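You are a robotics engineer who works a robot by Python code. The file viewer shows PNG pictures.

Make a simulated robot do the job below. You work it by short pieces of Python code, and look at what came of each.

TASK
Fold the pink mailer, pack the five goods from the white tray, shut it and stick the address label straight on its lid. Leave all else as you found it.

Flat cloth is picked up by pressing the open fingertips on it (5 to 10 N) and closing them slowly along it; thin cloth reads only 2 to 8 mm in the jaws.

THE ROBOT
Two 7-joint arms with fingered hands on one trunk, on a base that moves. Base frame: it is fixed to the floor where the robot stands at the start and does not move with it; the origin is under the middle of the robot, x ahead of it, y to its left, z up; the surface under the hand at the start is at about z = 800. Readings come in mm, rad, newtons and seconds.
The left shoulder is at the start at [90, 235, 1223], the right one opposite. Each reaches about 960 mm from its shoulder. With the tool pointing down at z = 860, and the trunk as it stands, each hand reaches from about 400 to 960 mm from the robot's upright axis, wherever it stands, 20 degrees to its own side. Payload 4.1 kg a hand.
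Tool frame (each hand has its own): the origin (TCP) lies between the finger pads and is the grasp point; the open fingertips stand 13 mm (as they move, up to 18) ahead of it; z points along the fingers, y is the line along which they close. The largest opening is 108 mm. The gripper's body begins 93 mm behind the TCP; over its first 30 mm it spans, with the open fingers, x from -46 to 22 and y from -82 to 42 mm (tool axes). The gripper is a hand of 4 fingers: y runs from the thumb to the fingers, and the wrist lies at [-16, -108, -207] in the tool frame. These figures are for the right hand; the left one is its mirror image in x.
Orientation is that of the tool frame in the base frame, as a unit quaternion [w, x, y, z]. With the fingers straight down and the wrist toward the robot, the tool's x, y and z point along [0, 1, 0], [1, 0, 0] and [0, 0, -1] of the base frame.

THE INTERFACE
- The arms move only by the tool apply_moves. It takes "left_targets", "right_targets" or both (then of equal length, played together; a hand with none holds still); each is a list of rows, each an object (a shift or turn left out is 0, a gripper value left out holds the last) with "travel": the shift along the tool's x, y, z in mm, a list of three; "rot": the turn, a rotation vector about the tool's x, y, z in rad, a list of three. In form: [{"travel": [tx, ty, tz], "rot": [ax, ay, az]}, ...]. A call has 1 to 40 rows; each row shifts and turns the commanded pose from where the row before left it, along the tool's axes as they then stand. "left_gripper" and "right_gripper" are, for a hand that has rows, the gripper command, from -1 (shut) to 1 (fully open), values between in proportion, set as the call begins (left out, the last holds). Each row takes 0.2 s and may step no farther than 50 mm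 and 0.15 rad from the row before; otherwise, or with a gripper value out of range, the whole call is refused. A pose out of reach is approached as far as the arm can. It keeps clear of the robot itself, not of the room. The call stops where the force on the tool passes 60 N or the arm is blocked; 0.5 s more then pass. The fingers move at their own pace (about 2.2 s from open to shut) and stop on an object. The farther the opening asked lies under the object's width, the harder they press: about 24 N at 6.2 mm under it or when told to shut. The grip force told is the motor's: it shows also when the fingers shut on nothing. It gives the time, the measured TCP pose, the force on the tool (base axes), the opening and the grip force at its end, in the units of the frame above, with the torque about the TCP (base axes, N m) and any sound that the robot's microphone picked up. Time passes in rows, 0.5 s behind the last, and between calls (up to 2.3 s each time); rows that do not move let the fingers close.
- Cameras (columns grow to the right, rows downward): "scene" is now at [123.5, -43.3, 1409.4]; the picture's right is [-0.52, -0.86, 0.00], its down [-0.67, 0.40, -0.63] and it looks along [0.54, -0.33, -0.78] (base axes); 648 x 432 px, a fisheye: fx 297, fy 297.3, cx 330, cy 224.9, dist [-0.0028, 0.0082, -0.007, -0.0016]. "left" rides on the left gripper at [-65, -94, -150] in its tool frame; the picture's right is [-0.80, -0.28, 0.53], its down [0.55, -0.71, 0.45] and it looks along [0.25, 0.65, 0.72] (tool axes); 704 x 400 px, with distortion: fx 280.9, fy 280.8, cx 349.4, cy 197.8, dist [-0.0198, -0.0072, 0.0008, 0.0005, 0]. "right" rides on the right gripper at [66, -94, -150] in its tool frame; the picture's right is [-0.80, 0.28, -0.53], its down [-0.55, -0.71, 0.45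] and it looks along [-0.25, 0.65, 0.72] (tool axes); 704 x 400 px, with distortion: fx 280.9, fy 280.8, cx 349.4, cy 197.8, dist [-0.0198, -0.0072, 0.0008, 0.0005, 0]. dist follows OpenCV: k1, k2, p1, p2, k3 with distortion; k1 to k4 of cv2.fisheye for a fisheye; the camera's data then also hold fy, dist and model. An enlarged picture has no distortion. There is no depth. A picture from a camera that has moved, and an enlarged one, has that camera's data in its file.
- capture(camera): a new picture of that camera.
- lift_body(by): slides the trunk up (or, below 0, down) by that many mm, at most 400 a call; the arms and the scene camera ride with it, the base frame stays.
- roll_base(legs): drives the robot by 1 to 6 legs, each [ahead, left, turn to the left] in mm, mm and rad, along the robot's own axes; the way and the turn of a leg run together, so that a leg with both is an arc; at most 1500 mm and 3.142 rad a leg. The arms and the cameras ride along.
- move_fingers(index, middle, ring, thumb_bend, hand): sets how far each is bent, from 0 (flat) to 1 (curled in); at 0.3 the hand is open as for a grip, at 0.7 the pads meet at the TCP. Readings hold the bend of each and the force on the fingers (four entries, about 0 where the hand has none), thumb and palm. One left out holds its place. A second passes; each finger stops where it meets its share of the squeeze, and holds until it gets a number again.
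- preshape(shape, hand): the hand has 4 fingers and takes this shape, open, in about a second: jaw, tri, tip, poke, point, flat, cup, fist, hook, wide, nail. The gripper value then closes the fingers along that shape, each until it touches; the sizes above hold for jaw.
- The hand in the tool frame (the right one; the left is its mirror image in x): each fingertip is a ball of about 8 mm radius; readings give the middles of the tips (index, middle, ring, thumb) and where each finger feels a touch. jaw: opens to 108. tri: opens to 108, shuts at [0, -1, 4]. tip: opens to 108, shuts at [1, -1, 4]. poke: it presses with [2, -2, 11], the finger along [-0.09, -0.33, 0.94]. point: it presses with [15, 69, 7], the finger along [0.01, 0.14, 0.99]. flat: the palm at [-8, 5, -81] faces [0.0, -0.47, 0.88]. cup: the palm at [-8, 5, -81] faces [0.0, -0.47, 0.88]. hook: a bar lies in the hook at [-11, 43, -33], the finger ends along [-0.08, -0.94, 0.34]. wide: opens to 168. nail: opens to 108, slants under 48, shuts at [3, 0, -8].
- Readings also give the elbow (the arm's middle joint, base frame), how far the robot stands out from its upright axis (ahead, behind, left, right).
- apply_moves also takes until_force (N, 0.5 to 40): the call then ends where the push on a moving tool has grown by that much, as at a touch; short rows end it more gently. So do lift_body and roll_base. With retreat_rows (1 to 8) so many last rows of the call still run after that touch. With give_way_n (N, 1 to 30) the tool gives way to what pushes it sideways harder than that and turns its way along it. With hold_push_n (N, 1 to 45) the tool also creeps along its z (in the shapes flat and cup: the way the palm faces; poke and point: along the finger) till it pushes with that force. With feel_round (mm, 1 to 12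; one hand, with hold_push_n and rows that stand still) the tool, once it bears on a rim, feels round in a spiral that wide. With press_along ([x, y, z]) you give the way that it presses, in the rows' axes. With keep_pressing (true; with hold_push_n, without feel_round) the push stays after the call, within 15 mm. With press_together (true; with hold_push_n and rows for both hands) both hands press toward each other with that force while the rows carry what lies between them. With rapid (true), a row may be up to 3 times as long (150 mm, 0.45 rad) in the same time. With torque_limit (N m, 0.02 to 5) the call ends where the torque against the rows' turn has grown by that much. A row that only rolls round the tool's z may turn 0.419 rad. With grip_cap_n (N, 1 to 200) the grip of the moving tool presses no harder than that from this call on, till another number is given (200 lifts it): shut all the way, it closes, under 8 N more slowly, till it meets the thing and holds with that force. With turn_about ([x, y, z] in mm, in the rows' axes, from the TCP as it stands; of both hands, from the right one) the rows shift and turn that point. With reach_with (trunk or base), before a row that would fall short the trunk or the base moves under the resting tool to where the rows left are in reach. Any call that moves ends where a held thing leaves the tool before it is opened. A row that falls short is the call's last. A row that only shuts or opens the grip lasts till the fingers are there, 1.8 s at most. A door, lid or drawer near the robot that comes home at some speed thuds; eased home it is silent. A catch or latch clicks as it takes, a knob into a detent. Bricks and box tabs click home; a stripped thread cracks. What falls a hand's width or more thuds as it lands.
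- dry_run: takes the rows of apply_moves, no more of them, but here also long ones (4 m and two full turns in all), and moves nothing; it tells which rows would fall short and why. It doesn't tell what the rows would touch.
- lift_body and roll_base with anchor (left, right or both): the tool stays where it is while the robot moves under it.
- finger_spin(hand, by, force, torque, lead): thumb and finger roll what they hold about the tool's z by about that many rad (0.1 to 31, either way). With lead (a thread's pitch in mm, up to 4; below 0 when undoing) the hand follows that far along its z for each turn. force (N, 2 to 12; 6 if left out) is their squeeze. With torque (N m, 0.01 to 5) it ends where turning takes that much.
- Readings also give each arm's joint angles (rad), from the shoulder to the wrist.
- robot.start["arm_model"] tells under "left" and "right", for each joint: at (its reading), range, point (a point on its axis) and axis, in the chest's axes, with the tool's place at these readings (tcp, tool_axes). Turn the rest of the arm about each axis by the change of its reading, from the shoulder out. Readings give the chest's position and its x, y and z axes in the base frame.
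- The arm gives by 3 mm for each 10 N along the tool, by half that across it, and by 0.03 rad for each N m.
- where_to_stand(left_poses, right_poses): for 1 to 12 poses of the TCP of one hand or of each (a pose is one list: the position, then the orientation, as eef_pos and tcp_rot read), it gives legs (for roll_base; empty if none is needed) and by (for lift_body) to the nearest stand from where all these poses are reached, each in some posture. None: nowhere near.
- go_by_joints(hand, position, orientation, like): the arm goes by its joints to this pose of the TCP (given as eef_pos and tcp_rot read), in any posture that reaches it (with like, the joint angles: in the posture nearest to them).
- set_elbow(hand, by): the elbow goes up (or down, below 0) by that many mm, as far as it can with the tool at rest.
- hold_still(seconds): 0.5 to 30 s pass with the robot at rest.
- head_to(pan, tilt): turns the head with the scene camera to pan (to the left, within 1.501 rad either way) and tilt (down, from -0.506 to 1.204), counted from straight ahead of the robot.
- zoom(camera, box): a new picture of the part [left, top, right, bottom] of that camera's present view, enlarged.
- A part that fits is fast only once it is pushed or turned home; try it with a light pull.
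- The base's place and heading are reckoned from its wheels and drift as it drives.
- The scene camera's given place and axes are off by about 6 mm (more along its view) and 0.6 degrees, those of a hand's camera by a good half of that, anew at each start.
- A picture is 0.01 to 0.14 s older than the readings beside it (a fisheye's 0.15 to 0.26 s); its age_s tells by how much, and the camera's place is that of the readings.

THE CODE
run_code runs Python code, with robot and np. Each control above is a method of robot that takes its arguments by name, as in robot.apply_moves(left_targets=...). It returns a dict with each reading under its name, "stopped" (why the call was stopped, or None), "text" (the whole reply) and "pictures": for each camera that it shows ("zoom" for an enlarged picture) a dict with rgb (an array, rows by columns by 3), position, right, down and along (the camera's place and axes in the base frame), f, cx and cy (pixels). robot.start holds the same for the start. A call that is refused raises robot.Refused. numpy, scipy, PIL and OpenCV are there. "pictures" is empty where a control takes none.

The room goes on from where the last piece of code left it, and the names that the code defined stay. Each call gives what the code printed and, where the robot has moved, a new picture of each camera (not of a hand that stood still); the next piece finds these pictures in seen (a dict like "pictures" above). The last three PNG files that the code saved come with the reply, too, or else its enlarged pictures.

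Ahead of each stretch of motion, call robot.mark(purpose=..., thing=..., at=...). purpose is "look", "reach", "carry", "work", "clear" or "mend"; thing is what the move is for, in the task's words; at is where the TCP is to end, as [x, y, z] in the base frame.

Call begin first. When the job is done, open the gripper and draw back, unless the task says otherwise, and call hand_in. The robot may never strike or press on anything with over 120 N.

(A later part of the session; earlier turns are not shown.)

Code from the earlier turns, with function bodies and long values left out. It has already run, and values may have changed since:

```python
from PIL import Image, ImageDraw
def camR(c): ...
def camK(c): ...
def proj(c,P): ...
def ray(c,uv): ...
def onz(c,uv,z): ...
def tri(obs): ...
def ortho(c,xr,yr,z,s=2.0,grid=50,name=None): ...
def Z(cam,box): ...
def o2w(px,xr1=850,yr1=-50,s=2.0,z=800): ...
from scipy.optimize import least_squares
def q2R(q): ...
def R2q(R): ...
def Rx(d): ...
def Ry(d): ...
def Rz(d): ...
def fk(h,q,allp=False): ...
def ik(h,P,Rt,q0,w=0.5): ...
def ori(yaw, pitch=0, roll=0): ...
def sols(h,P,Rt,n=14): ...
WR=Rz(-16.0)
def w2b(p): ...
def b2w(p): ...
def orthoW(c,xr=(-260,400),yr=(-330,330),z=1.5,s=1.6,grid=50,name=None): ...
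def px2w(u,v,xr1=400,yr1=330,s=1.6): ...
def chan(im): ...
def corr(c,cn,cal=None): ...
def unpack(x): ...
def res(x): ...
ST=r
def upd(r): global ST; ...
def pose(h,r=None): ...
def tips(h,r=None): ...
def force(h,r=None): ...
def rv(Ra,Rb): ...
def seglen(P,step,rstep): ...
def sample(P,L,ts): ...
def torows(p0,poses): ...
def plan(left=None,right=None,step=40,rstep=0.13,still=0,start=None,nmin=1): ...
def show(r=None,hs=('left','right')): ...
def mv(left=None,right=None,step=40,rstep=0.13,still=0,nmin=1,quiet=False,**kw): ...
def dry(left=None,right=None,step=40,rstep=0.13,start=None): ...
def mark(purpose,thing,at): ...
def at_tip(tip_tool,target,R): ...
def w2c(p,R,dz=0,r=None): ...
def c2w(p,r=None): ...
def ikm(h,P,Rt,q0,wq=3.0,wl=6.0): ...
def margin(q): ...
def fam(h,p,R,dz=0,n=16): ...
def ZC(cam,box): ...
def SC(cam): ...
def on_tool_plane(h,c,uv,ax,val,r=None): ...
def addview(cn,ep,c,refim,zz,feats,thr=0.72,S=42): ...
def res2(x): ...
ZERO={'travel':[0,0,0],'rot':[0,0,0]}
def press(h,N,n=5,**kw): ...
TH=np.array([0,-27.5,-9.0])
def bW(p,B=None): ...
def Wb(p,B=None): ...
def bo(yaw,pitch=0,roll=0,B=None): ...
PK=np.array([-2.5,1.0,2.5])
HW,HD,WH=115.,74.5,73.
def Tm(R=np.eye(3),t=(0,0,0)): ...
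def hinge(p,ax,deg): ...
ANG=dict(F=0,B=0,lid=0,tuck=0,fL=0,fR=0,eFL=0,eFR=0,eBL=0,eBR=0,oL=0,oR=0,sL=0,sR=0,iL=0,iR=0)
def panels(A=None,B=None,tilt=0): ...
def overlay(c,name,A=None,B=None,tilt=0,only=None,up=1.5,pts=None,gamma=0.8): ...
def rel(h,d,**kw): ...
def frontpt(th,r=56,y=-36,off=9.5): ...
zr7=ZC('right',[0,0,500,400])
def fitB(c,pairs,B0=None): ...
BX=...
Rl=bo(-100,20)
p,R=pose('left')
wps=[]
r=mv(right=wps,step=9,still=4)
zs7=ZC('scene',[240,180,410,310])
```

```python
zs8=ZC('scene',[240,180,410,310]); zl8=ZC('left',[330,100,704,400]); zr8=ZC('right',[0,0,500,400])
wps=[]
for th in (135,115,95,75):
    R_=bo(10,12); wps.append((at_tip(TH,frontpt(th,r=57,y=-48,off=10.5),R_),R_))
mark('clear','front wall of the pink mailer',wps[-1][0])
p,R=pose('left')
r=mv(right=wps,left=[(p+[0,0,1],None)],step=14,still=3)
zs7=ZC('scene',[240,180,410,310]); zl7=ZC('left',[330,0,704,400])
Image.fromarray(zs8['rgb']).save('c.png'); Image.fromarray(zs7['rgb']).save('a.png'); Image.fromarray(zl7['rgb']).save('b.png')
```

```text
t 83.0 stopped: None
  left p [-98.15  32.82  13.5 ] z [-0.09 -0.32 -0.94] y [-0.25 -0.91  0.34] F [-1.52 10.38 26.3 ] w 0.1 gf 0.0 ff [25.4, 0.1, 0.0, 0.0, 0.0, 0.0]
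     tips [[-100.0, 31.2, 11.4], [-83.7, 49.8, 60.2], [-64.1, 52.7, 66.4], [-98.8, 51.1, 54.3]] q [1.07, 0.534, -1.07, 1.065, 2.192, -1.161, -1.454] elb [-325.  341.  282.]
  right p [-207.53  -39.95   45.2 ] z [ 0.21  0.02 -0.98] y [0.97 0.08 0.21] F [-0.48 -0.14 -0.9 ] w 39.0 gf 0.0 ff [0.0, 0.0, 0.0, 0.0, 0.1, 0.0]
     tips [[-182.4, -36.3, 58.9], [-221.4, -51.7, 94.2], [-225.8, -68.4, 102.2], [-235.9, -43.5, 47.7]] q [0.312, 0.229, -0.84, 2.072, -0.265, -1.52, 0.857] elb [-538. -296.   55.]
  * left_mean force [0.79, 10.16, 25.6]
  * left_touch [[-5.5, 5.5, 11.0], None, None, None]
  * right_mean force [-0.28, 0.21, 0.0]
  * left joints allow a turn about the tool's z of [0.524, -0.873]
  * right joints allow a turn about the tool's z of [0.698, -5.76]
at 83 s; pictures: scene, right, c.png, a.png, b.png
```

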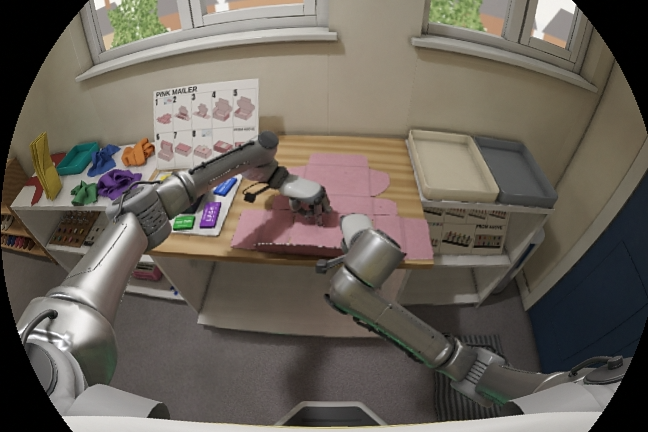

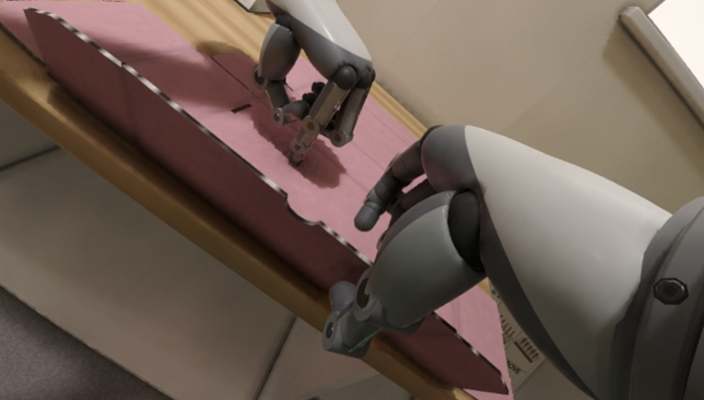

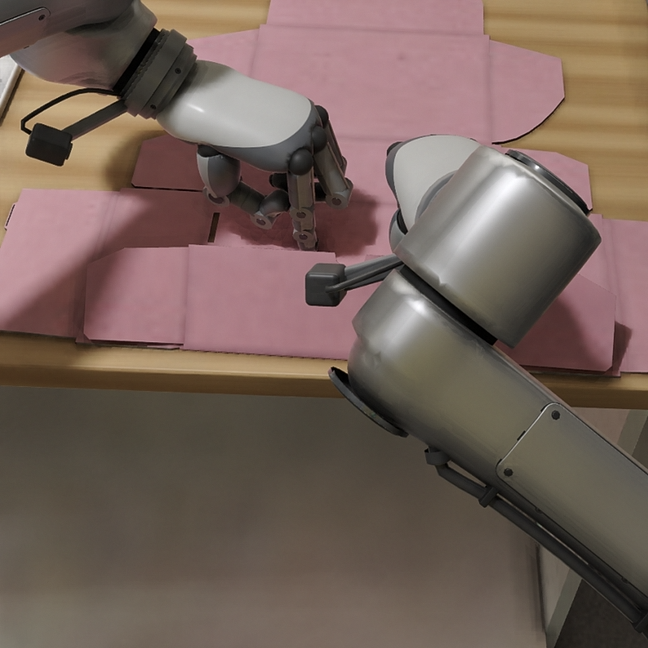

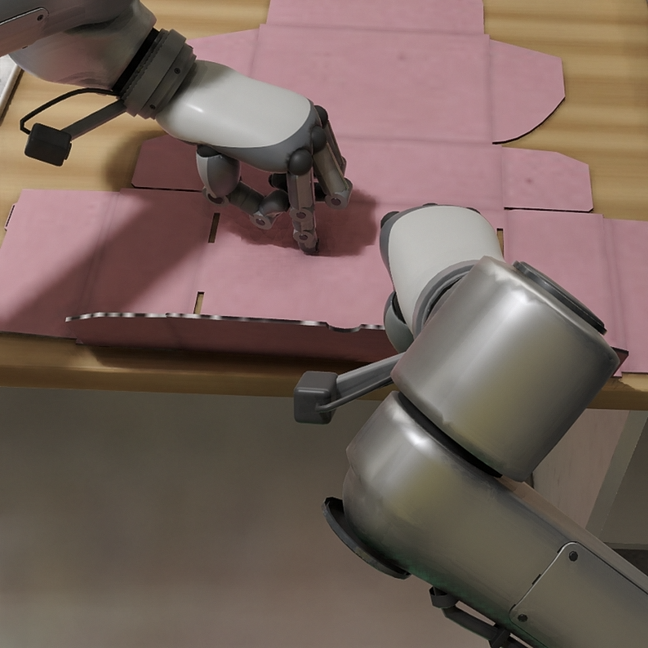

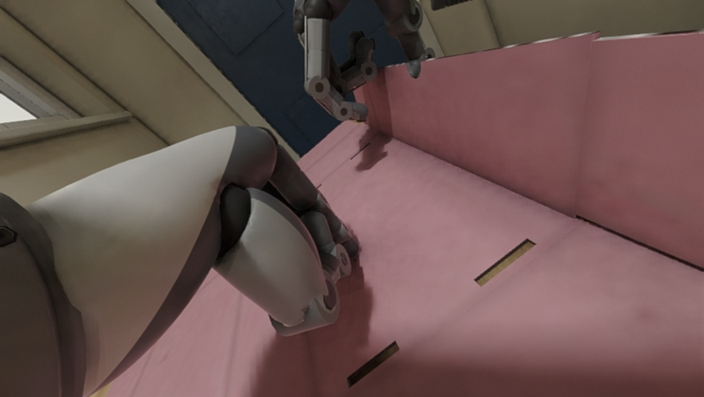

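```python
def cmdpose(h):
    p,R=pose(h); F=force(h)
    if np.linalg.norm(F)<2.0: return p,R
    return p-R@(np.array([.2,.2,.42])*(R.T@F)),R
def plan(left=None,right=None,step=40,rstep=0.13,still=0,start=None,nmin=1):
    H={h:w for h,w in (('left',left),('right',right)) if w is not None}
    PP={}; LL={}
    for h,w in H.items():
        s0=(start or {}).get(h) or cmdpose(h); P=[s0]
        for p,R in w: P.append((P[-1][0] if p is None else np.array(p,float), P[-1][1] if R is None else R))
        if len(P)==1: P.append(s0)
        PP[h]=P; LL[h]=seglen(P,step,rstep)
    n=max(nmin,int(np.ceil(max(sum(L) for L in LL.values())-1e-6)))
    return {h+'_targets':torows(PP[h][0],sample(PP[h],LL[h],np.arange(1,n+1)/n))+[ZERO]*still for h in H}
def rel(h,d,**kw):
    p,R=cmdpose(h); return mv(**{h:[(p+np.array(d,float),None)]},**kw)
def frames(A=None,B=None,tilt=0):
    a=dict(ANG); a.update(A or {}); B=B or BX; M={}
    M['base']=M0=Tm(Rz(B[2]),(B[0],B[1],0))@hinge((-47,0),(0,-1,0),tilt)
    M['F']=M0@hinge((-HD,0),(0,1,0),a['F']); M['B']=M0@hinge((HD,0),(0,-1,0),a['B'])
    M['lid']=M['B']@hinge((148,0),(0,-1,0),a['lid']); M['tuck']=M['lid']@hinge((291.5,0),(0,-1,0),a['tuck'])
    for s,n in ((1,'L'),(-1,'R')):
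        M['f'+n]=M['lid']@hinge((0,104*s),(s,0,0),a['f'+n]); M['eF'+n]=M['F']@hinge((0,112*s),(s,0,0),a['eF'+n]); M['eB'+n]=M['B']@hinge((0,112*s),(s,0,0),a['eB'+n])
        M['o'+n]=M0@hinge((0,HW*s),(s,0,0),a['o'+n]); M['s'+n]=M['o'+n]@hinge((0,188.5*s),(s,0,0),a['s'+n]); M['i'+n]=M['s'+n]@hinge((0,195.5*s),(s,0,0),a['i'+n])
    return M
def PT(n,x,y,off=0,A=None,B=None): return (frames(A,B)[n]@np.array([x,y,1.0+off,1]))[:3]
def fit(O,free,A0=None,box=True,store=True):
    global BX
    A0=dict(ANG,**(A0 or {}))
    def un(x):
        A=dict(A0); A.update(zip(free,x[:len(free)])); return A,(list(x[len(free):]) if box else BX)
    def f(x):
        A,B=un(x); M=frames(A,B); o=[]
        for c,n,(px,py),uv in O:
            P=w2b((M[n]@np.array([px,py,1.5,1]))[:3]); d=ray(c,uv)[0]; v=P-c['position']; o+=list(v-d*(v@d))
        return np.r_[o,0.01*(x[:len(free)]-[A0[k] for k in free])]
    s=least_squares(f,[A0[k] for k in free]+(list(BX) if box else []))
    A,B=un(s.x); print({k:round(float(A[k]),1) for k in free},'box',np.round(B,1),'res',np.linalg.norm(s.fun[:3*len(O)].reshape(-1,3),axis=1).round(1))
    if store:
        ANG.update({k:float(A[k]) for k in free}); BX=[float(v) for v in B]
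base=[(zs7,'base',(39,109.3),(214,228)),(zs7,'lid',(291.5,104),(260,26)),(zs7,'lid',(291.5,-104),(490,35)),(zs7,'eBR',(130,-182),(587,165)),(zs7,'iL',(69,266),(23,189)),
 (zl7,'base',(-39,109.3),(505,262)),(zl7,'base',(39,109.3),(373,364)),(zl7,'base',(-39,-109.3),(361,150))]
fit(base+[(zl7,'F',(-147,112),(597,32)),(zs7,'F',(-147,11),(327,324))],['F'],dict(F=80))
fit([(zs8,'F',(-147,112),(189,245)),(zs8,'F',(-147,11),(335,252))],['F'],dict(F=140),box=False,store=False)
```

```text
{'F': 71.6} box [-127.6   -1.8   -4.3] res [0.8 1.5 2.4 0.8 0.6 1.3 1.5 2.  1.9 2.2]
{'F': 137.4} box [-127.6   -1.8   -4.3] res [0.8 1.8]
at 83 s; pictures: none, as the robot has not moved
```

```python
B1=[-178,0,-2.8]
Rl=bo(-102,20)
p,R=cmdpose('left')
L=[(at_tip(PK,bW((32,32,16)),Rl),Rl),(at_tip(PK,bW((-62,32,15)),Rl),Rl),(at_tip(PK,bW((-69.5,32,14.5),B1),Rl),Rl)]
pr,Rr=pose('right'); R2_=bo(55,25,B=B1)
Rw=[(pr+[0,-5,40],None),(np.array([-130,-140,95.]),bo(35,20)),(at_tip(TH,bW((215,-205,35),B1),R2_),R2_)]
_=dry(left=L,right=Rw,step=14)
mark('carry','pink mailer (draw it over the table edge by its front wall)',L[-1][0])
a=plan(left=L,step=9); n=len(a['left_targets'])
b=plan(right=Rw,step=28); m=len(b['right_targets']); print(n,m)
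a['right_targets']=b['right_targets']+[ZERO]*(n-m) if n>=m else plan(right=Rw,step=40,nmin=n)['right_targets']
r=upd(robot.apply_moves(**a)); show()
zs7=ZC('scene',[215,150,445,320]); overlay(zs7,'a.png',B=B1)
```

```text
26 rows: every row is in reach
left fingertips at the last pose, as now bent (base frame): [[242.0, -317.0, 812.0], [264.0, -304.0, 861.0], [282.0, -307.0, 867.0], [248.0, -298.0, 855.0]]
right fingertips at the last pose, as now bent (base frame): [[475.0, -601.0, 858.0], [444.0, -638.0, 884.0], [448.0, -656.0, 890.0], [435.0, -633.0, 836.0]]
19 13
t 87.9 stopped: None
  left p [-244.65   36.9    14.8 ] z [-0.09 -0.32 -0.94] y [-0.26 -0.91  0.34] F [-0.16 -0.15 -0.6 ] w 0.1 gf 0.0 ff [0.0, 0.0, 0.0, 0.1, 0.0, 0.0]
     tips [[-247.7, 36.9, 12.4], [-230.3, 53.8, 61.6], [-210.7, 56.5, 67.9], [-245.4, 55.2, 55.6]] q [0.967, 0.848, -1.239, 1.813, 2.084, -0.766, -1.169] elb [-382.  454.  293.]
  right p [  45.06 -190.87   40.5 ] z [ 0.26  0.33 -0.91] y [0.56 0.72 0.42] F [ 0.37 -0.21 -0.1 ] w 39.2 gf 0.2 ff [0.0, 0.0, 0.0, 0.0, 0.0, 0.2]
     tips [[57.2, -172.8, 59.4], [37.7, -217.1, 85.2], [45.9, -232.9, 91.7], [28.1, -213.9, 35.8]] q [0.805, 0.689, -0.686, 1.246, 1.635, -0.656, -0.742] elb [-390. -427.  229.]
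  * left joints allow a turn about the tool's z of [2.618, -0.349]
  * right joints allow a turn about the tool's z of [0.175, -0.698]
at 88 s; pictures: scene, right, left, a.png
```

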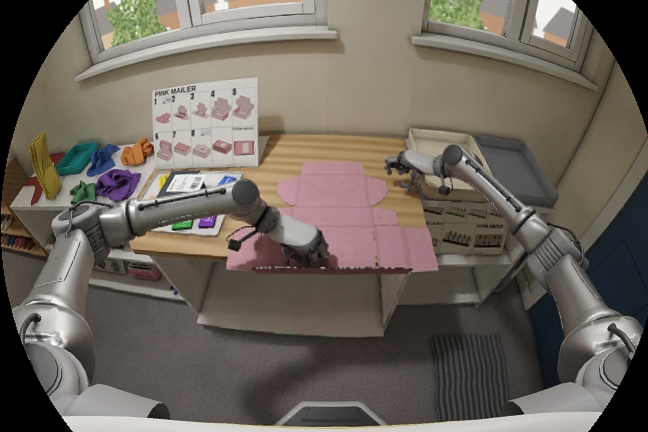

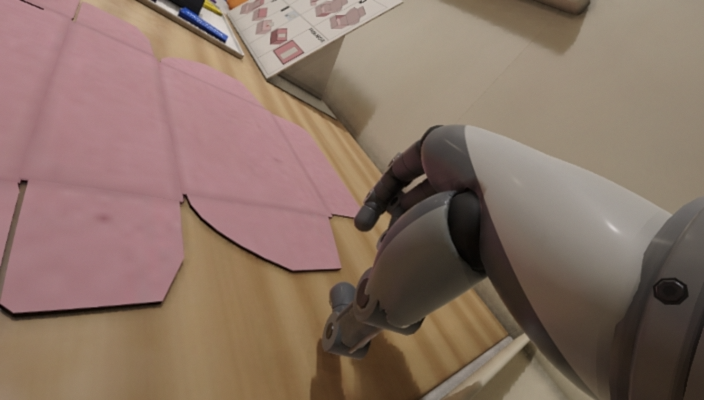

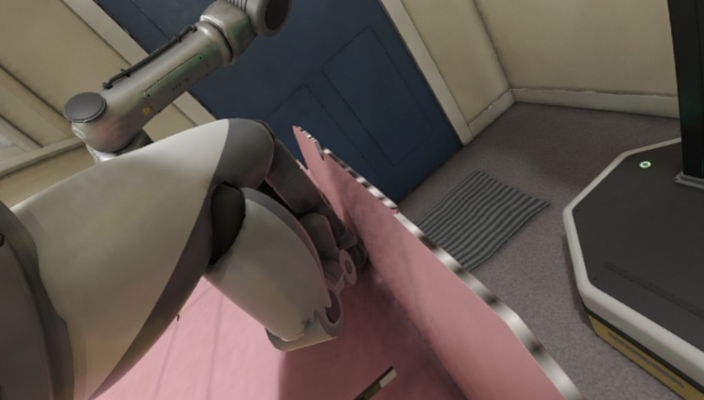

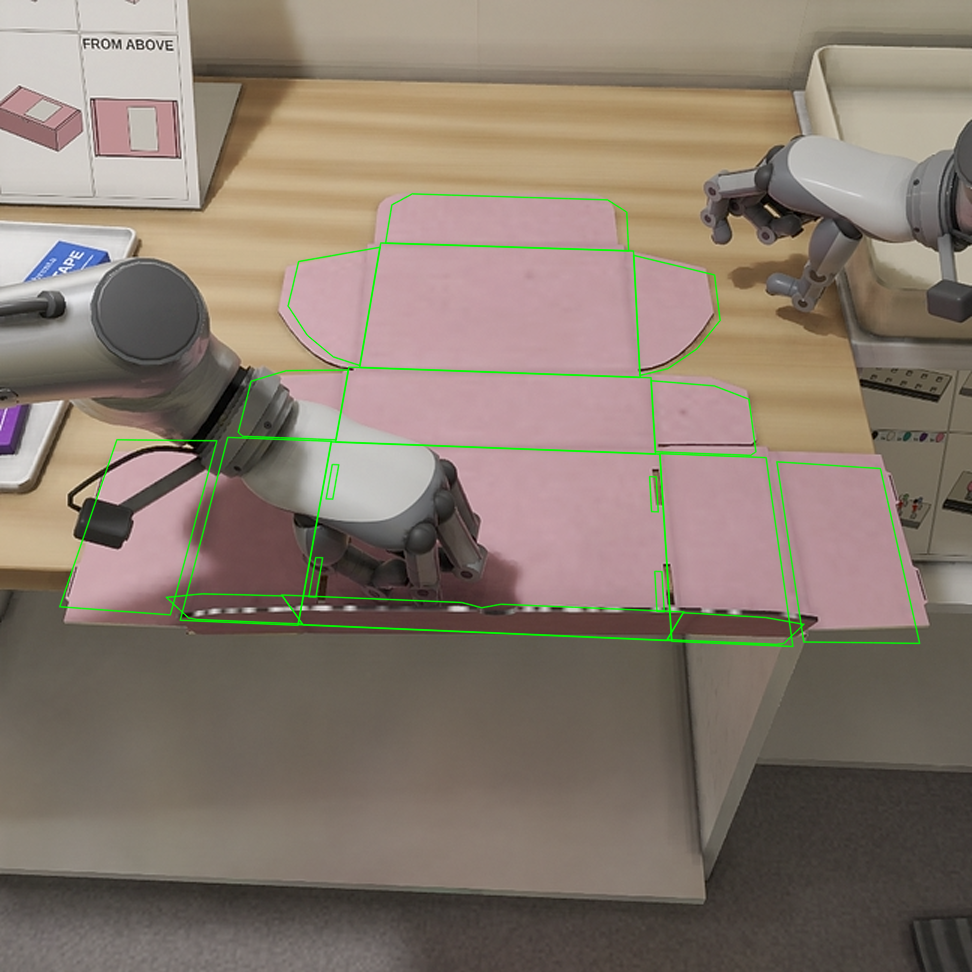

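```python
cr=SC('right'); u=lambda a,b,k=1.5:((a+0.5)/k-0.5,(b+0.5)/k-0.5)
fit([(zs7,'iR',(-69,-266),u(928,626)),(zs7,'iR',(69,-266),u(886,454)),(zs7,'iL',(-69,266),u(65,622)),(zs7,'lid',(291.5,104),u(375,243)),(zs7,'lid',(291.5,-104),u(629,249)),(zs7,'base',(39,-109.3),u(657,487)),
 (cr,'fR',(212,-168),(293,270)),(cr,'fR',(265,-168),(341,268)),(cr,'eBR',(130,-182),(163,302)),(cr,'lid',(149,-104),(184,196))],[])
print('left tip in box',Wb(tips('left')[0]))
print(Wb(b2w(onz(cr,[(293,270),(341,268),(163,302),(184,196)],802))))
def lidpose(th,r=165,y=-150,off=9.5):
    t=np.radians(th); yaw=np.interp(th,[0,45],[65,90]); pit=np.interp(th,[0,25],[28,38]); phi=np.interp(th,[10,135],[0,58])
    R_=Rz(BX[2])@Ry(-phi)@ori(yaw,pit)
    return at_tip(TH,bW((HD+r*np.cos(t)+off*np.sin(t),y,1+r*np.sin(t)-off*np.cos(t))),R_),R_
R2_=bo(65,28); pre=(at_tip(TH,bW((225,-186,15)),R2_),R2_)
_=dry(right=[pre]+[lidpose(t) for t in range(10,140,10)],step=20)
```

```text
{} box [-177.7   -5.1   -0.5] res [0.8 3.8 1.8 2.8 4.  1.  3.1 3.3 1.9 0.7]
left tip in box [-70.38  41.31  12.44]
[[ 214.18 -164.71    2.  ]
 [ 265.67 -164.43    2.  ]
 [ 130.54 -180.09    2.  ]
 [ 149.33 -103.74    2.  ]]
22 rows: right hand would fall short: row 3, 4 (row 3: the arm is stretched; short by 5.0 mm and 0.017 rad; another posture of the arm reaches the last pose; with reach_with the robot looks for a place from which the rows are in reach)
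right fingertips at the last pose, as now bent (base frame): [[214.0, -463.0, 950.0], [195.0, -511.0, 967.0], [198.0, -521.0, 984.0], [230.0, -513.0, 932.0]]
at 88 s; pictures: scene
```

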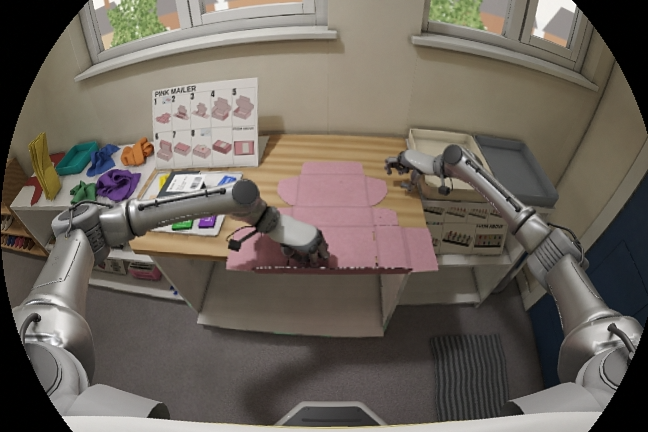

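```python
def lidpose(th,r=160,y=-146,off=9.5):
    t=np.radians(th); yaw=np.interp(th,[10,60],[55,90]); pit=np.interp(th,[5,35],[27,38]); phi=np.interp(th,[10,135],[0,58])
    R_=Rz(BX[2])@Ry(-phi)@ori(yaw,pit)
    return at_tip(TH,bW((HD+r*np.cos(t)+off*np.sin(t),y,1+r*np.sin(t)-off*np.cos(t))),R_),R_
R2_=bo(55,27); pre=(at_tip(TH,bW((212,-182,16)),R2_),R2_)
d=dry(right=[pre]+[lidpose(t) for t in range(10,140,10)],step=20)
assert 'short' not in d['text']
mark('reach','lid flap of the pink mailer',pre[0])
r=upd(robot.move_fingers(index=0.9,hand='right')); print(r['right_fingertips'],r['right_bend'])
r=mv(right=[pre],step=15)
p,R=pose('left')
mark('work','base of the pink mailer (tip its far end up)',p+[0,0,-7.5])
r=mv(left=[(p+[0,0,-7.5],None)],step=1.5,still=2)
```

```text
22 rows: every row is in reach
right fingertips at the last pose, as now bent (base frame): [[219.0, -459.0, 946.0], [199.0, -507.0, 963.0], [202.0, -517.0, 980.0], [235.0, -510.0, 928.0]]
[[5.7, -6.6, -25.6], [-10.4, -4.0, -51.1], [-26.6, -8.0, -60.1], [-0.8, -27.9, -7.8]] [0.82, 0.93, 0.95, 0.25]
t 90.3 stopped: None
  right p [  49.54 -166.6    17.9 ] z [ 0.26  0.37 -0.89] y [0.52 0.73 0.45] F [-0.04 -0.22 -0.9 ] w 19.7 gf 0.0 ff [0.0, 0.1, 0.0, 0.0, 0.0, 0.1]
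     tips [[27.3, -191.7, 46.6], [42.8, -194.4, 61.7], [51.6, -209.9, 67.9], [34.2, -190.8, 13.3]] q [0.812, 0.604, -0.641, 1.131, 1.714, -0.695, -0.915] elb [-382. -399.  219.]
  * right joints allow a turn about the tool's z of [0.175, -0.524]
t 92.1 stopped: None
  left p [-242.5    36.68    8.1 ] z [-0.09 -0.32 -0.94] y [-0.26 -0.9   0.34] F [-1.17  1.54  3.  ] w 0.1 gf 0.0 ff [3.6, 0.0, 0.0, 0.1, 0.1, 0.1]
     tips [[-245.3, 33.8, 5.3], [-228.2, 53.5, 54.9], [-208.6, 56.2, 61.2], [-243.2, 55.0, 48.9]] q [0.956, 0.84, -1.237, 1.801, 2.08, -0.768, -1.18] elb [-381.  455.  286.]
  * left_mean force [0.09, 0.82, 3.6]
  * left_touch [[3.0, 3.4, 11.0], None, None, None]
  * right_mean force [-0.07, 0.16, 0.07]
  * left joints allow a turn about the tool's z of [2.618, -0.349]
at 92 s; pictures: scene, right, left
```

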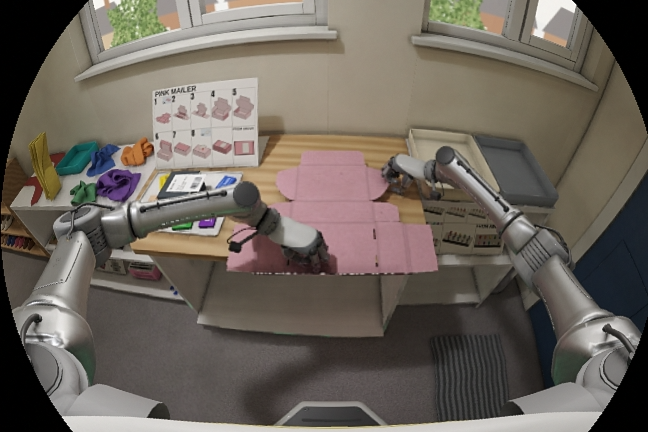

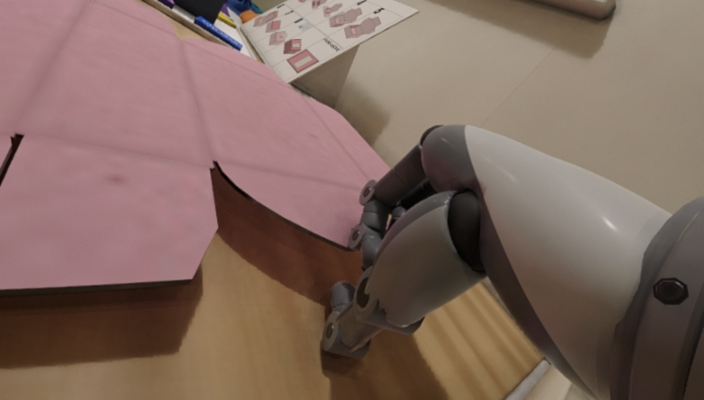

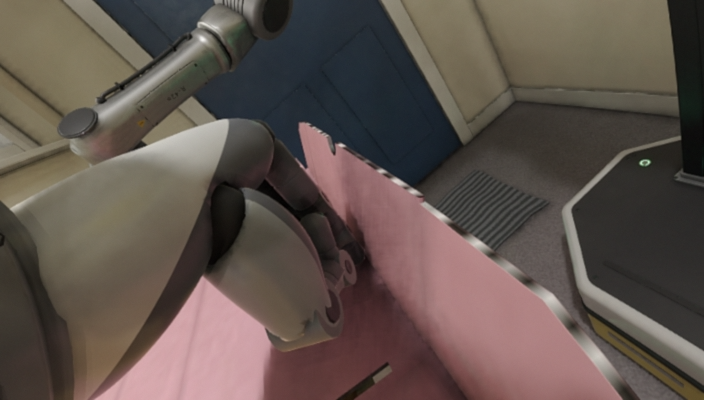

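```python
def onY(c,uv,y):
    o=Wb(b2w(c['position'])); d=(ray(c,uv)@WR)@Rz(BX[2]); return o+d*((y-o[1])/d[:,1])[:,None]
def onX(c,uv,x):
    o=Wb(b2w(c['position'])); d=(ray(c,uv)@WR)@Rz(BX[2]); return o+d*((x-o[0])/d[:,0])[:,None]
cr=SC('right'); print(onY(cr,[(193,279)],-180),onY(cr,[(215,163)],-104),onY(cr,[(350,249)],-165))
print(ST['right_fingertips'],ST['right_bend'],Wb(tips('right')))
zt=ZC('right',[240,150,460,370]); zs7=ZC('scene',[350,140,440,230])
```

```text
[[ 126.64 -180.     27.93]] [[ 146.3  -104.     28.16]] [[ 211.33 -165.     35.38]]
[[3.7, -16.9, -40.6], [-10.4, -4.0, -51.1], [-26.6, -8.0, -60.1], [-1.4, -27.6, -8.8]] [0.9, 0.93, 0.95, 0.27] [[ 206.5  -184.61   46.63]
 [ 221.96 -187.08   61.81]
 [ 230.93 -202.58   68.03]
 [ 213.4  -183.58   13.41]]
at 92 s; pictures: 146_zoom.png, 147_zoom.png
```

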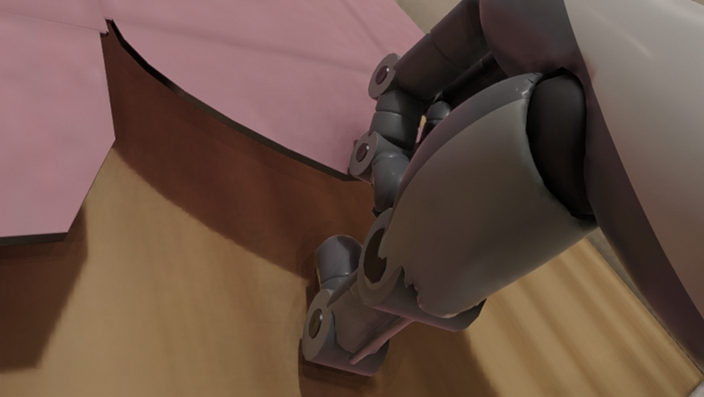

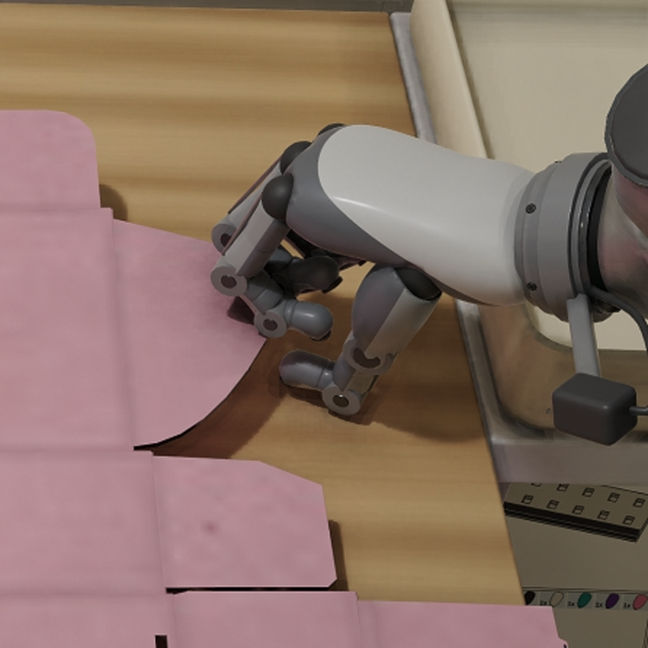

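```python
R2_=bo(55,27); t=at_tip(TH,bW((233,-146,19)),R2_)
mark('reach','lid flap of the pink mailer',t)
p,R=pose('right')
r=mv(right=[(p+[4,7,5],None),(t,R2_)],step=10)
Rl=bo(-100,20)
mark('reach','base of the pink mailer (hold it down)',at_tip(PK,bW((22,10,9)),Rl))
p,R=pose('left')
r=mv(left=[(p+[1,0,9],None),(at_tip(PK,bW((-30,30,28)),Rl),Rl),(at_tip(PK,bW((22,15,26)),Rl),Rl),(at_tip(PK,bW((22,15,14)),Rl),Rl)],step=12)
press('left',10,n=6)
zs7=ZC('scene',[215,150,445,320]); overlay(zs7,'a.png',A=dict(B=9),pts=[tips('right')[3]])
```

```text
t 93.7 stopped: None
  right p [  71.51 -131.48   25.9 ] z [ 0.27  0.37 -0.89] y [0.52 0.72 0.46] F [ 0.04  0.22 -0.6 ] w 20.1 gf 0.2 ff [0.1, 0.0, 0.0, 0.0, 0.5, 0.0]
     tips [[48.8, -156.5, 54.3], [64.2, -159.2, 69.6], [72.8, -174.9, 75.9], [56.0, -155.5, 21.2]] q [0.874, 0.529, -0.654, 1.047, 1.679, -0.674, -0.901] elb [-361. -368.  225.]
  * left_touch [[4.2, 2.7, 11.4], None, None, None]
  * right_touch [None, None, None, [3.4, -38.9, -27.2]]
  * right joints allow a turn about the tool's z of [0.175, -0.349]
t 96.2 stopped: None
  left p [-153.7    12.52   16.2 ] z [-0.07 -0.34 -0.94] y [-0.17 -0.92  0.34] F [-0.27  0.23  2.4 ] w 0.1 gf 0.0 ff [1.8, 0.0, 0.1, 0.0, 0.0, 0.0]
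     tips [[-156.8, 12.4, 13.4], [-140.7, 31.0, 62.7], [-121.3, 35.6, 68.8], [-155.8, 31.1, 56.9]] q [1.019, 0.691, -1.168, 1.491, 2.14, -0.855, -1.216] elb [-346.  403.  284.]
  * left_touch [[-5.1, 1.5, 10.7], None, None, None]
  * right_touch [None, None, None, [-1.2, -30.1, -17.3]]
  * left joints allow a turn about the tool's z of [2.269, -0.524]
t 97.6 stopped: None
  left p [-154.03   12.94   11.6 ] z [-0.07 -0.33 -0.94] y [-0.16 -0.93  0.34] F [-1.61  1.62  9.3 ] w 0.1 gf 0.1 ff [9.7, 0.0, 0.0, 0.1, 0.1, 0.0]
     tips [[-156.6, 11.7, 8.8], [-141.0, 31.4, 58.1], [-121.7, 36.1, 64.2], [-156.2, 31.3, 52.4]] q [1.014, 0.686, -1.169, 1.482, 2.131, -0.852, -1.215] elb [-346.  399.  283.]
  * left_mean force [-0.41, 1.61, 5.69]
  * left_still pressing with 10
  * left_touch [[-5.7, 3.6, 11.4], None, None, None]
  * right_mean force [0.04, -0.38, -0.94]
  * right_touch [None, None, None, [-0.3, -27.9, -16.9]]
  * left joints allow a turn about the tool's z of [2.269, -0.524]
at 98 s; pictures: scene, right, left, a.png
```

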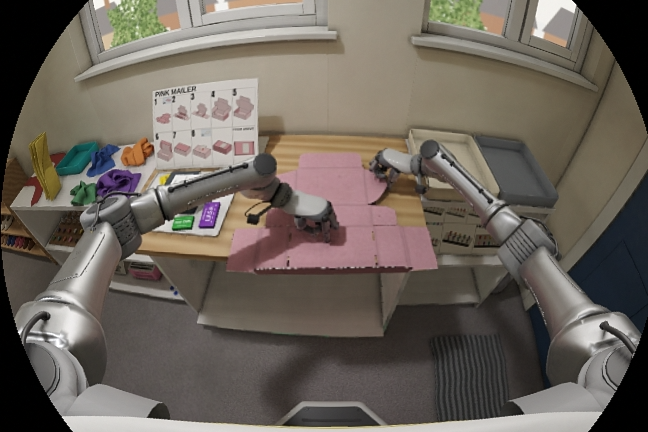

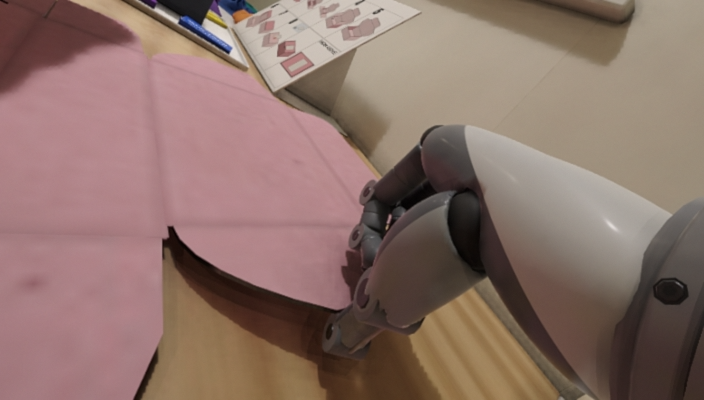

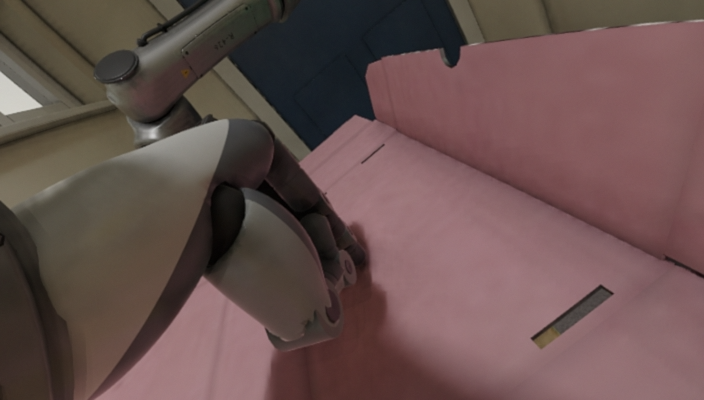

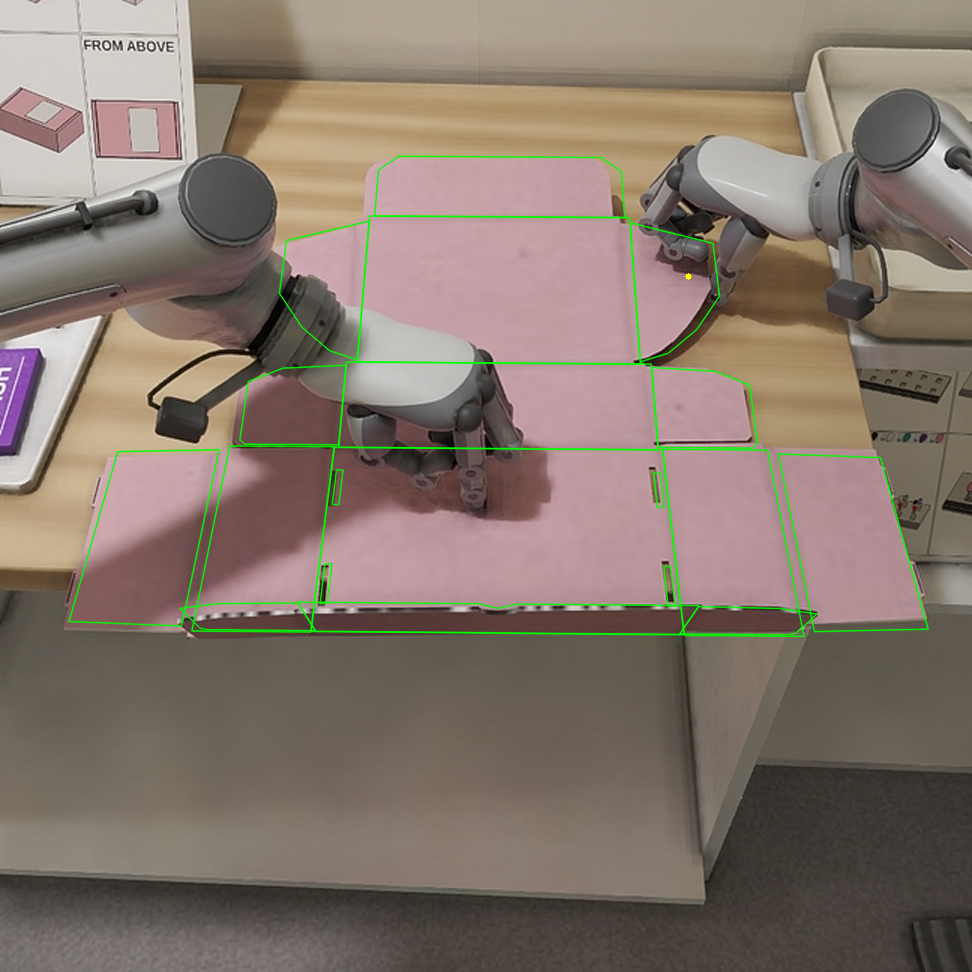

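```python
BX=[-178,-3,0.5]
def lidpose(th,r=160,off=9.5):
    y=np.interp(th,[10,45],[-153,-147])
    t=np.radians(th); yaw=np.interp(th,[10,60],[54,90]); pit=np.interp(th,[5,35],[27,38]); phi=np.interp(th,[10,135],[0,58])
    R_=Rz(BX[2])@Ry(-phi)@ori(yaw,pit)
    return at_tip(TH,bW((HD+r*np.cos(t)+off*np.sin(t),y,1+r*np.sin(t)-off*np.cos(t))),R_),R_
p,R=cmdpose('left'); tl=p+R@PK+[0,0,-1.5]
L=[(at_tip(PK,tl,bo(y_,20)),bo(y_,20)) for y_ in (-90,-80,-70,-60)]
Rw=[lidpose(t) for t in range(15,56,5)]
mark('work','back wall of the pink mailer (fold it up by the lid)',lidpose(90)[0])
r=mv(left=L,right=Rw,step=10,still=2)
zs7=ZC('scene',[215,110,445,300]); overlay(zs7,'a.png',A=dict(B=52),pts=[tips('right')[3]])
```

```text
t 101.0 stopped: None
  left p [-156.23   13.35   12.4 ] z [ 0.18 -0.3  -0.94] y [ 0.47 -0.81  0.35] F [-3.84  2.85 12.6 ] w 0.1 gf 0.0 ff [12.9, 0.0, 0.0, 0.0, 0.1, 0.0]
     tips [[-158.0, 10.9, 10.2], [-159.2, 36.0, 58.8], [-147.7, 52.2, 65.0], [-170.6, 26.1, 52.8]] q [0.681, 0.74, -1.131, 1.895, 0.632, -0.503, 0.33] elb [-436.  446.  197.]
  right p [  -6.51 -120.25  135.  ] z [ 0.31  0.62 -0.72] y [-0.18  0.78  0.6 ] F [ 1.8  -1.56 -1.6 ] w 20.9 gf 1.0 ff [0.0, 0.1, 0.1, 0.0, 2.4, 0.0]
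     tips [[-19.5, -158.4, 152.9], [-11.9, -155.6, 173.1], [1.2, -165.3, 182.9], [-1.7, -149.2, 123.7]] q [0.829, 0.592, -0.384, 1.19, 2.023, -1.183, -1.571] elb [-378. -402.  229.]
  * left_mean force [-1.79, 3.2, 12.71]
  * left_touch [[-5.1, 2.7, 11.6], None, None, None]
  * right_mean force [0.57, -1.17, -1.63]
  * right_touch [None, None, None, [1.3, -26.5, -11.7]]
  * left joints allow a turn about the tool's z of [0.349, -1.745]
  * right joints allow a turn about the tool's z of [0.698, -1.92]
at 101 s; pictures: scene, right, left, a.png
```

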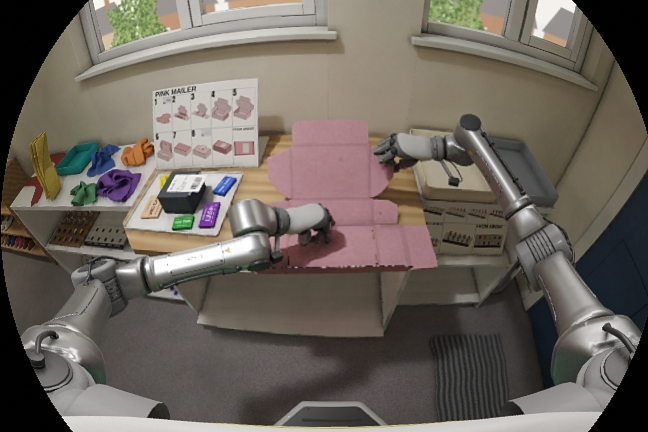

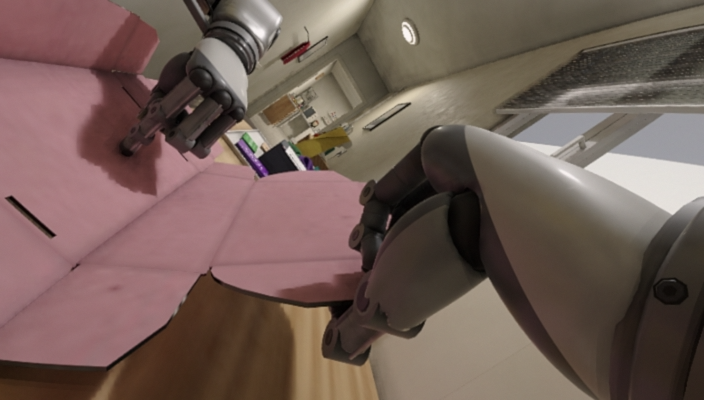

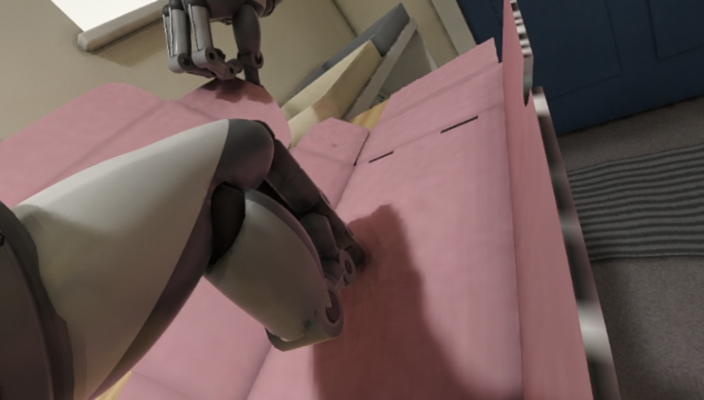

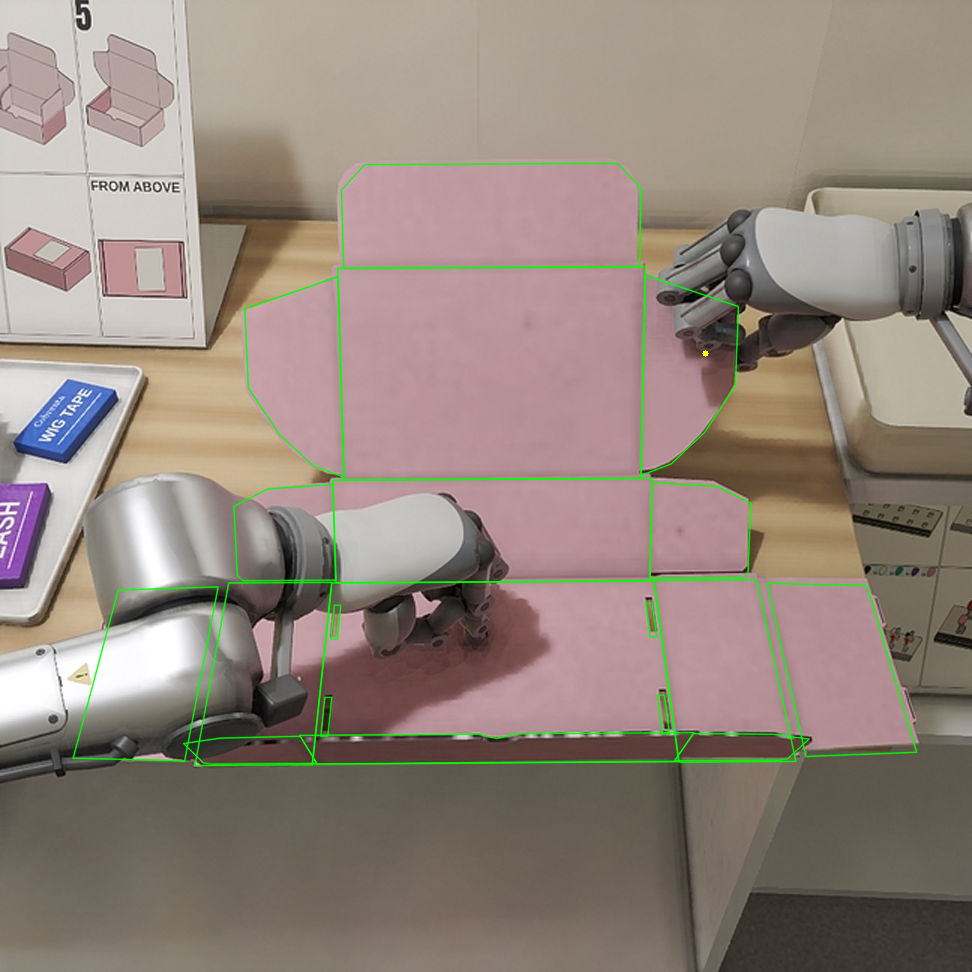

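```python
def lidpose(th,r=160,off=9.5):
    y=np.interp(th,[10,45],[-153,-148])
    t=np.radians(th); yaw=np.interp(th,[10,60],[54,90]); pit=np.interp(th,[5,35,80],[27,38,42]); phi=np.interp(th,[10,55,135],[0,21,68])
    R_=Rz(BX[2])@Ry(-phi)@ori(yaw,pit)
    return at_tip(TH,bW((HD+r*np.cos(t)+off*np.sin(t),y,1+r*np.sin(t)-off*np.cos(t))),R_),R_
d=dry(right=[lidpose(t) for t in range(60,141,5)],step=15)
r=mv(right=[lidpose(t) for t in (60,65,70,75,80,86,92)],step=12,still=5)
zs7=ZC('scene',[215,100,445,300]); overlay(zs7,'a.png',A=dict(B=90),pts=[tips('right')[3]])
```

```text
17 rows: every row is in reach
right fingertips at the last pose, as now bent (base frame): [[185.0, -511.0, 920.0], [176.0, -505.0, 939.0], [176.0, -514.0, 956.0], [220.0, -509.0, 913.0]]
t 103.9 stopped: None
  right p [-106.42 -124.45  171.6 ] z [ 0.5   0.67 -0.55] y [-0.46  0.74  0.48] F [ 1.68 -1.5  -0.8 ] w 20.2 gf 1.1 ff [0.1, 0.1, 0.0, 0.0, 1.5, 0.0]
     tips [[-121.6, -164.3, 183.1], [-122.5, -161.6, 204.7], [-113.3, -170.4, 218.8], [-96.6, -152.8, 163.8]] q [0.541, 0.716, -0.283, 1.735, 2.03, -1.065, -1.754] elb [-463. -465.  180.]
  * left_mean force [-2.76, 4.52, 13.4]
  * left_touch [[-4.9, 3.7, 11.5], None, None, None]
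  * right_mean force [1.08, -0.72, -0.15]
  * right_touch [None, None, None, [3.3, -25.9, -12.3]]
  * right joints allow a turn about the tool's z of [0.873, -6.283]
at 104 s; pictures: scene, right, a.png
```

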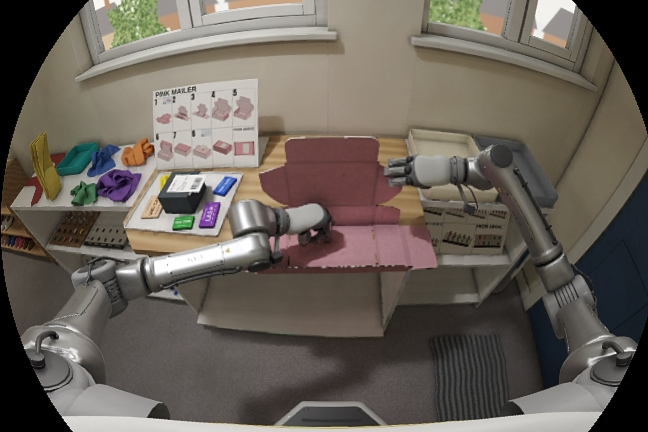

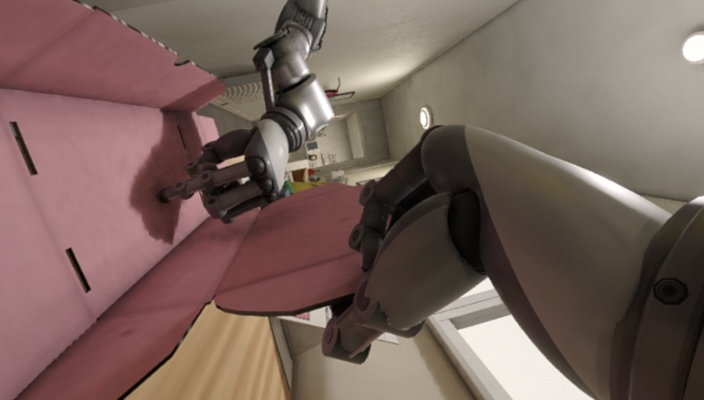

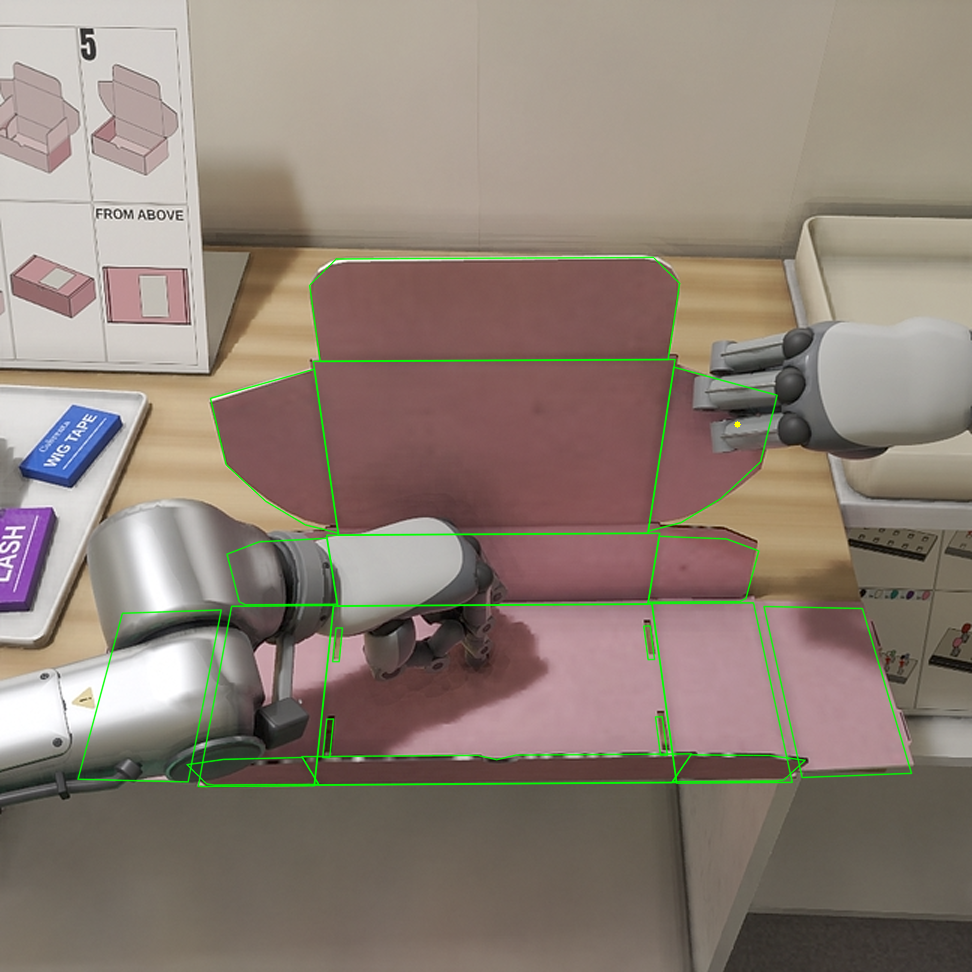

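```python
mark('work','back wall of the pink mailer (ease it back for a new hold)',lidpose(42)[0])
r=mv(right=[lidpose(t) for t in (85,75,65,55,48,42)],step=22)
Rl=bo(-25,0); tl=bW((15,238,32))
mark('reach','left side panel of the pink mailer (hold it down)',tl)
p,R=pose('left')
L=[(p+[0,3,18],None),(bW((15,140,42)),bo(-50,12)),(tl+[0,0,8],Rl)]
r=mv(left=L,step=30)
r=upd(robot.preshape(shape='jaw',hand='left'))
r=mv(left=[(bW((15,238,21)),Rl)],step=4,left_gripper=0.5)
print(r['left_fingertips'],Wb(tips('left')))
```

```text
t 105.8 stopped: None
  right p [  25.48 -125.12  111.4 ] z [ 0.32  0.62 -0.72] y [0.   0.76 0.66] F [-0.51 -0.04  0.  ] w 19.6 gf 0.0 ff [0.0, 0.0, 0.0, 0.0, 0.1, 0.0]
     tips [[8.8, -162.3, 128.5], [18.8, -162.0, 147.9], [31.2, -174.1, 155.6], [23.2, -153.1, 99.4]] q [0.843, 0.534, -0.361, 1.037, 2.018, -1.112, -1.548] elb [-368. -382.  224.]
  * left_touch [[-5.5, 3.1, 11.8], None, None, None]
  * right joints allow a turn about the tool's z of [0.698, -0.524]
t 108.6 stopped: None
  left p [-165.07  238.64   41.5 ] z [-0.01  0.01 -1.  ] y [ 0.91 -0.41 -0.01] F [-0.56 -0.58  0.  ] w 0.1 gf 0.1 ff [0.0, 0.0, 0.0, 0.0, 0.0, 0.1]
     tips [[-164.8, 236.5, 38.3], [-163.9, 247.8, 92.4], [-161.5, 266.4, 101.2], [-169.5, 234.0, 85.8]] q [0.588, 1.073, -0.955, 2.112, 0.625, -1.002, 0.792] elb [-494.  543.  269.]
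  * right_touch [None, None, None, [2.7, -25.3, -15.0]]
  * left joints allow a turn about the tool's z of [3.84, -2.094]
t 111.2 stopped: None
  left p [-167.13  234.93   20.7 ] z [ 0.  0. -1.] y [ 0.91 -0.41 -0.  ] F [0.7 0.1 0.7] w 81.5 gf 0.1 ff [0.1, 0.1, 0.1, 0.1, 0.1, 0.1]
     tips [[-126.3, 207.5, 17.0], [-118.9, 224.1, 16.5], [-111.2, 239.0, 21.4], [-208.8, 259.3, 18.5]] q [0.553, 1.044, -0.962, 2.08, 0.578, -0.967, 0.791] elb [-501.  539.  252.]
  * right_touch [None, None, None, [1.5, -24.8, -14.8]]
  * left joints allow a turn about the tool's z of [3.84, -1.396]
[[-8.1, 48.5, 3.6], [10.1, 48.4, 4.2], [26.9, 49.2, -0.7], [4.9, -48.0, 2.3]] [[ 53.5  210.03  17.03]
 [ 61.09 226.58  16.48]
 [ 68.9  241.46  21.42]
 [-28.5  262.53  18.46]]
at 111 s; pictures: scene, right, left
```

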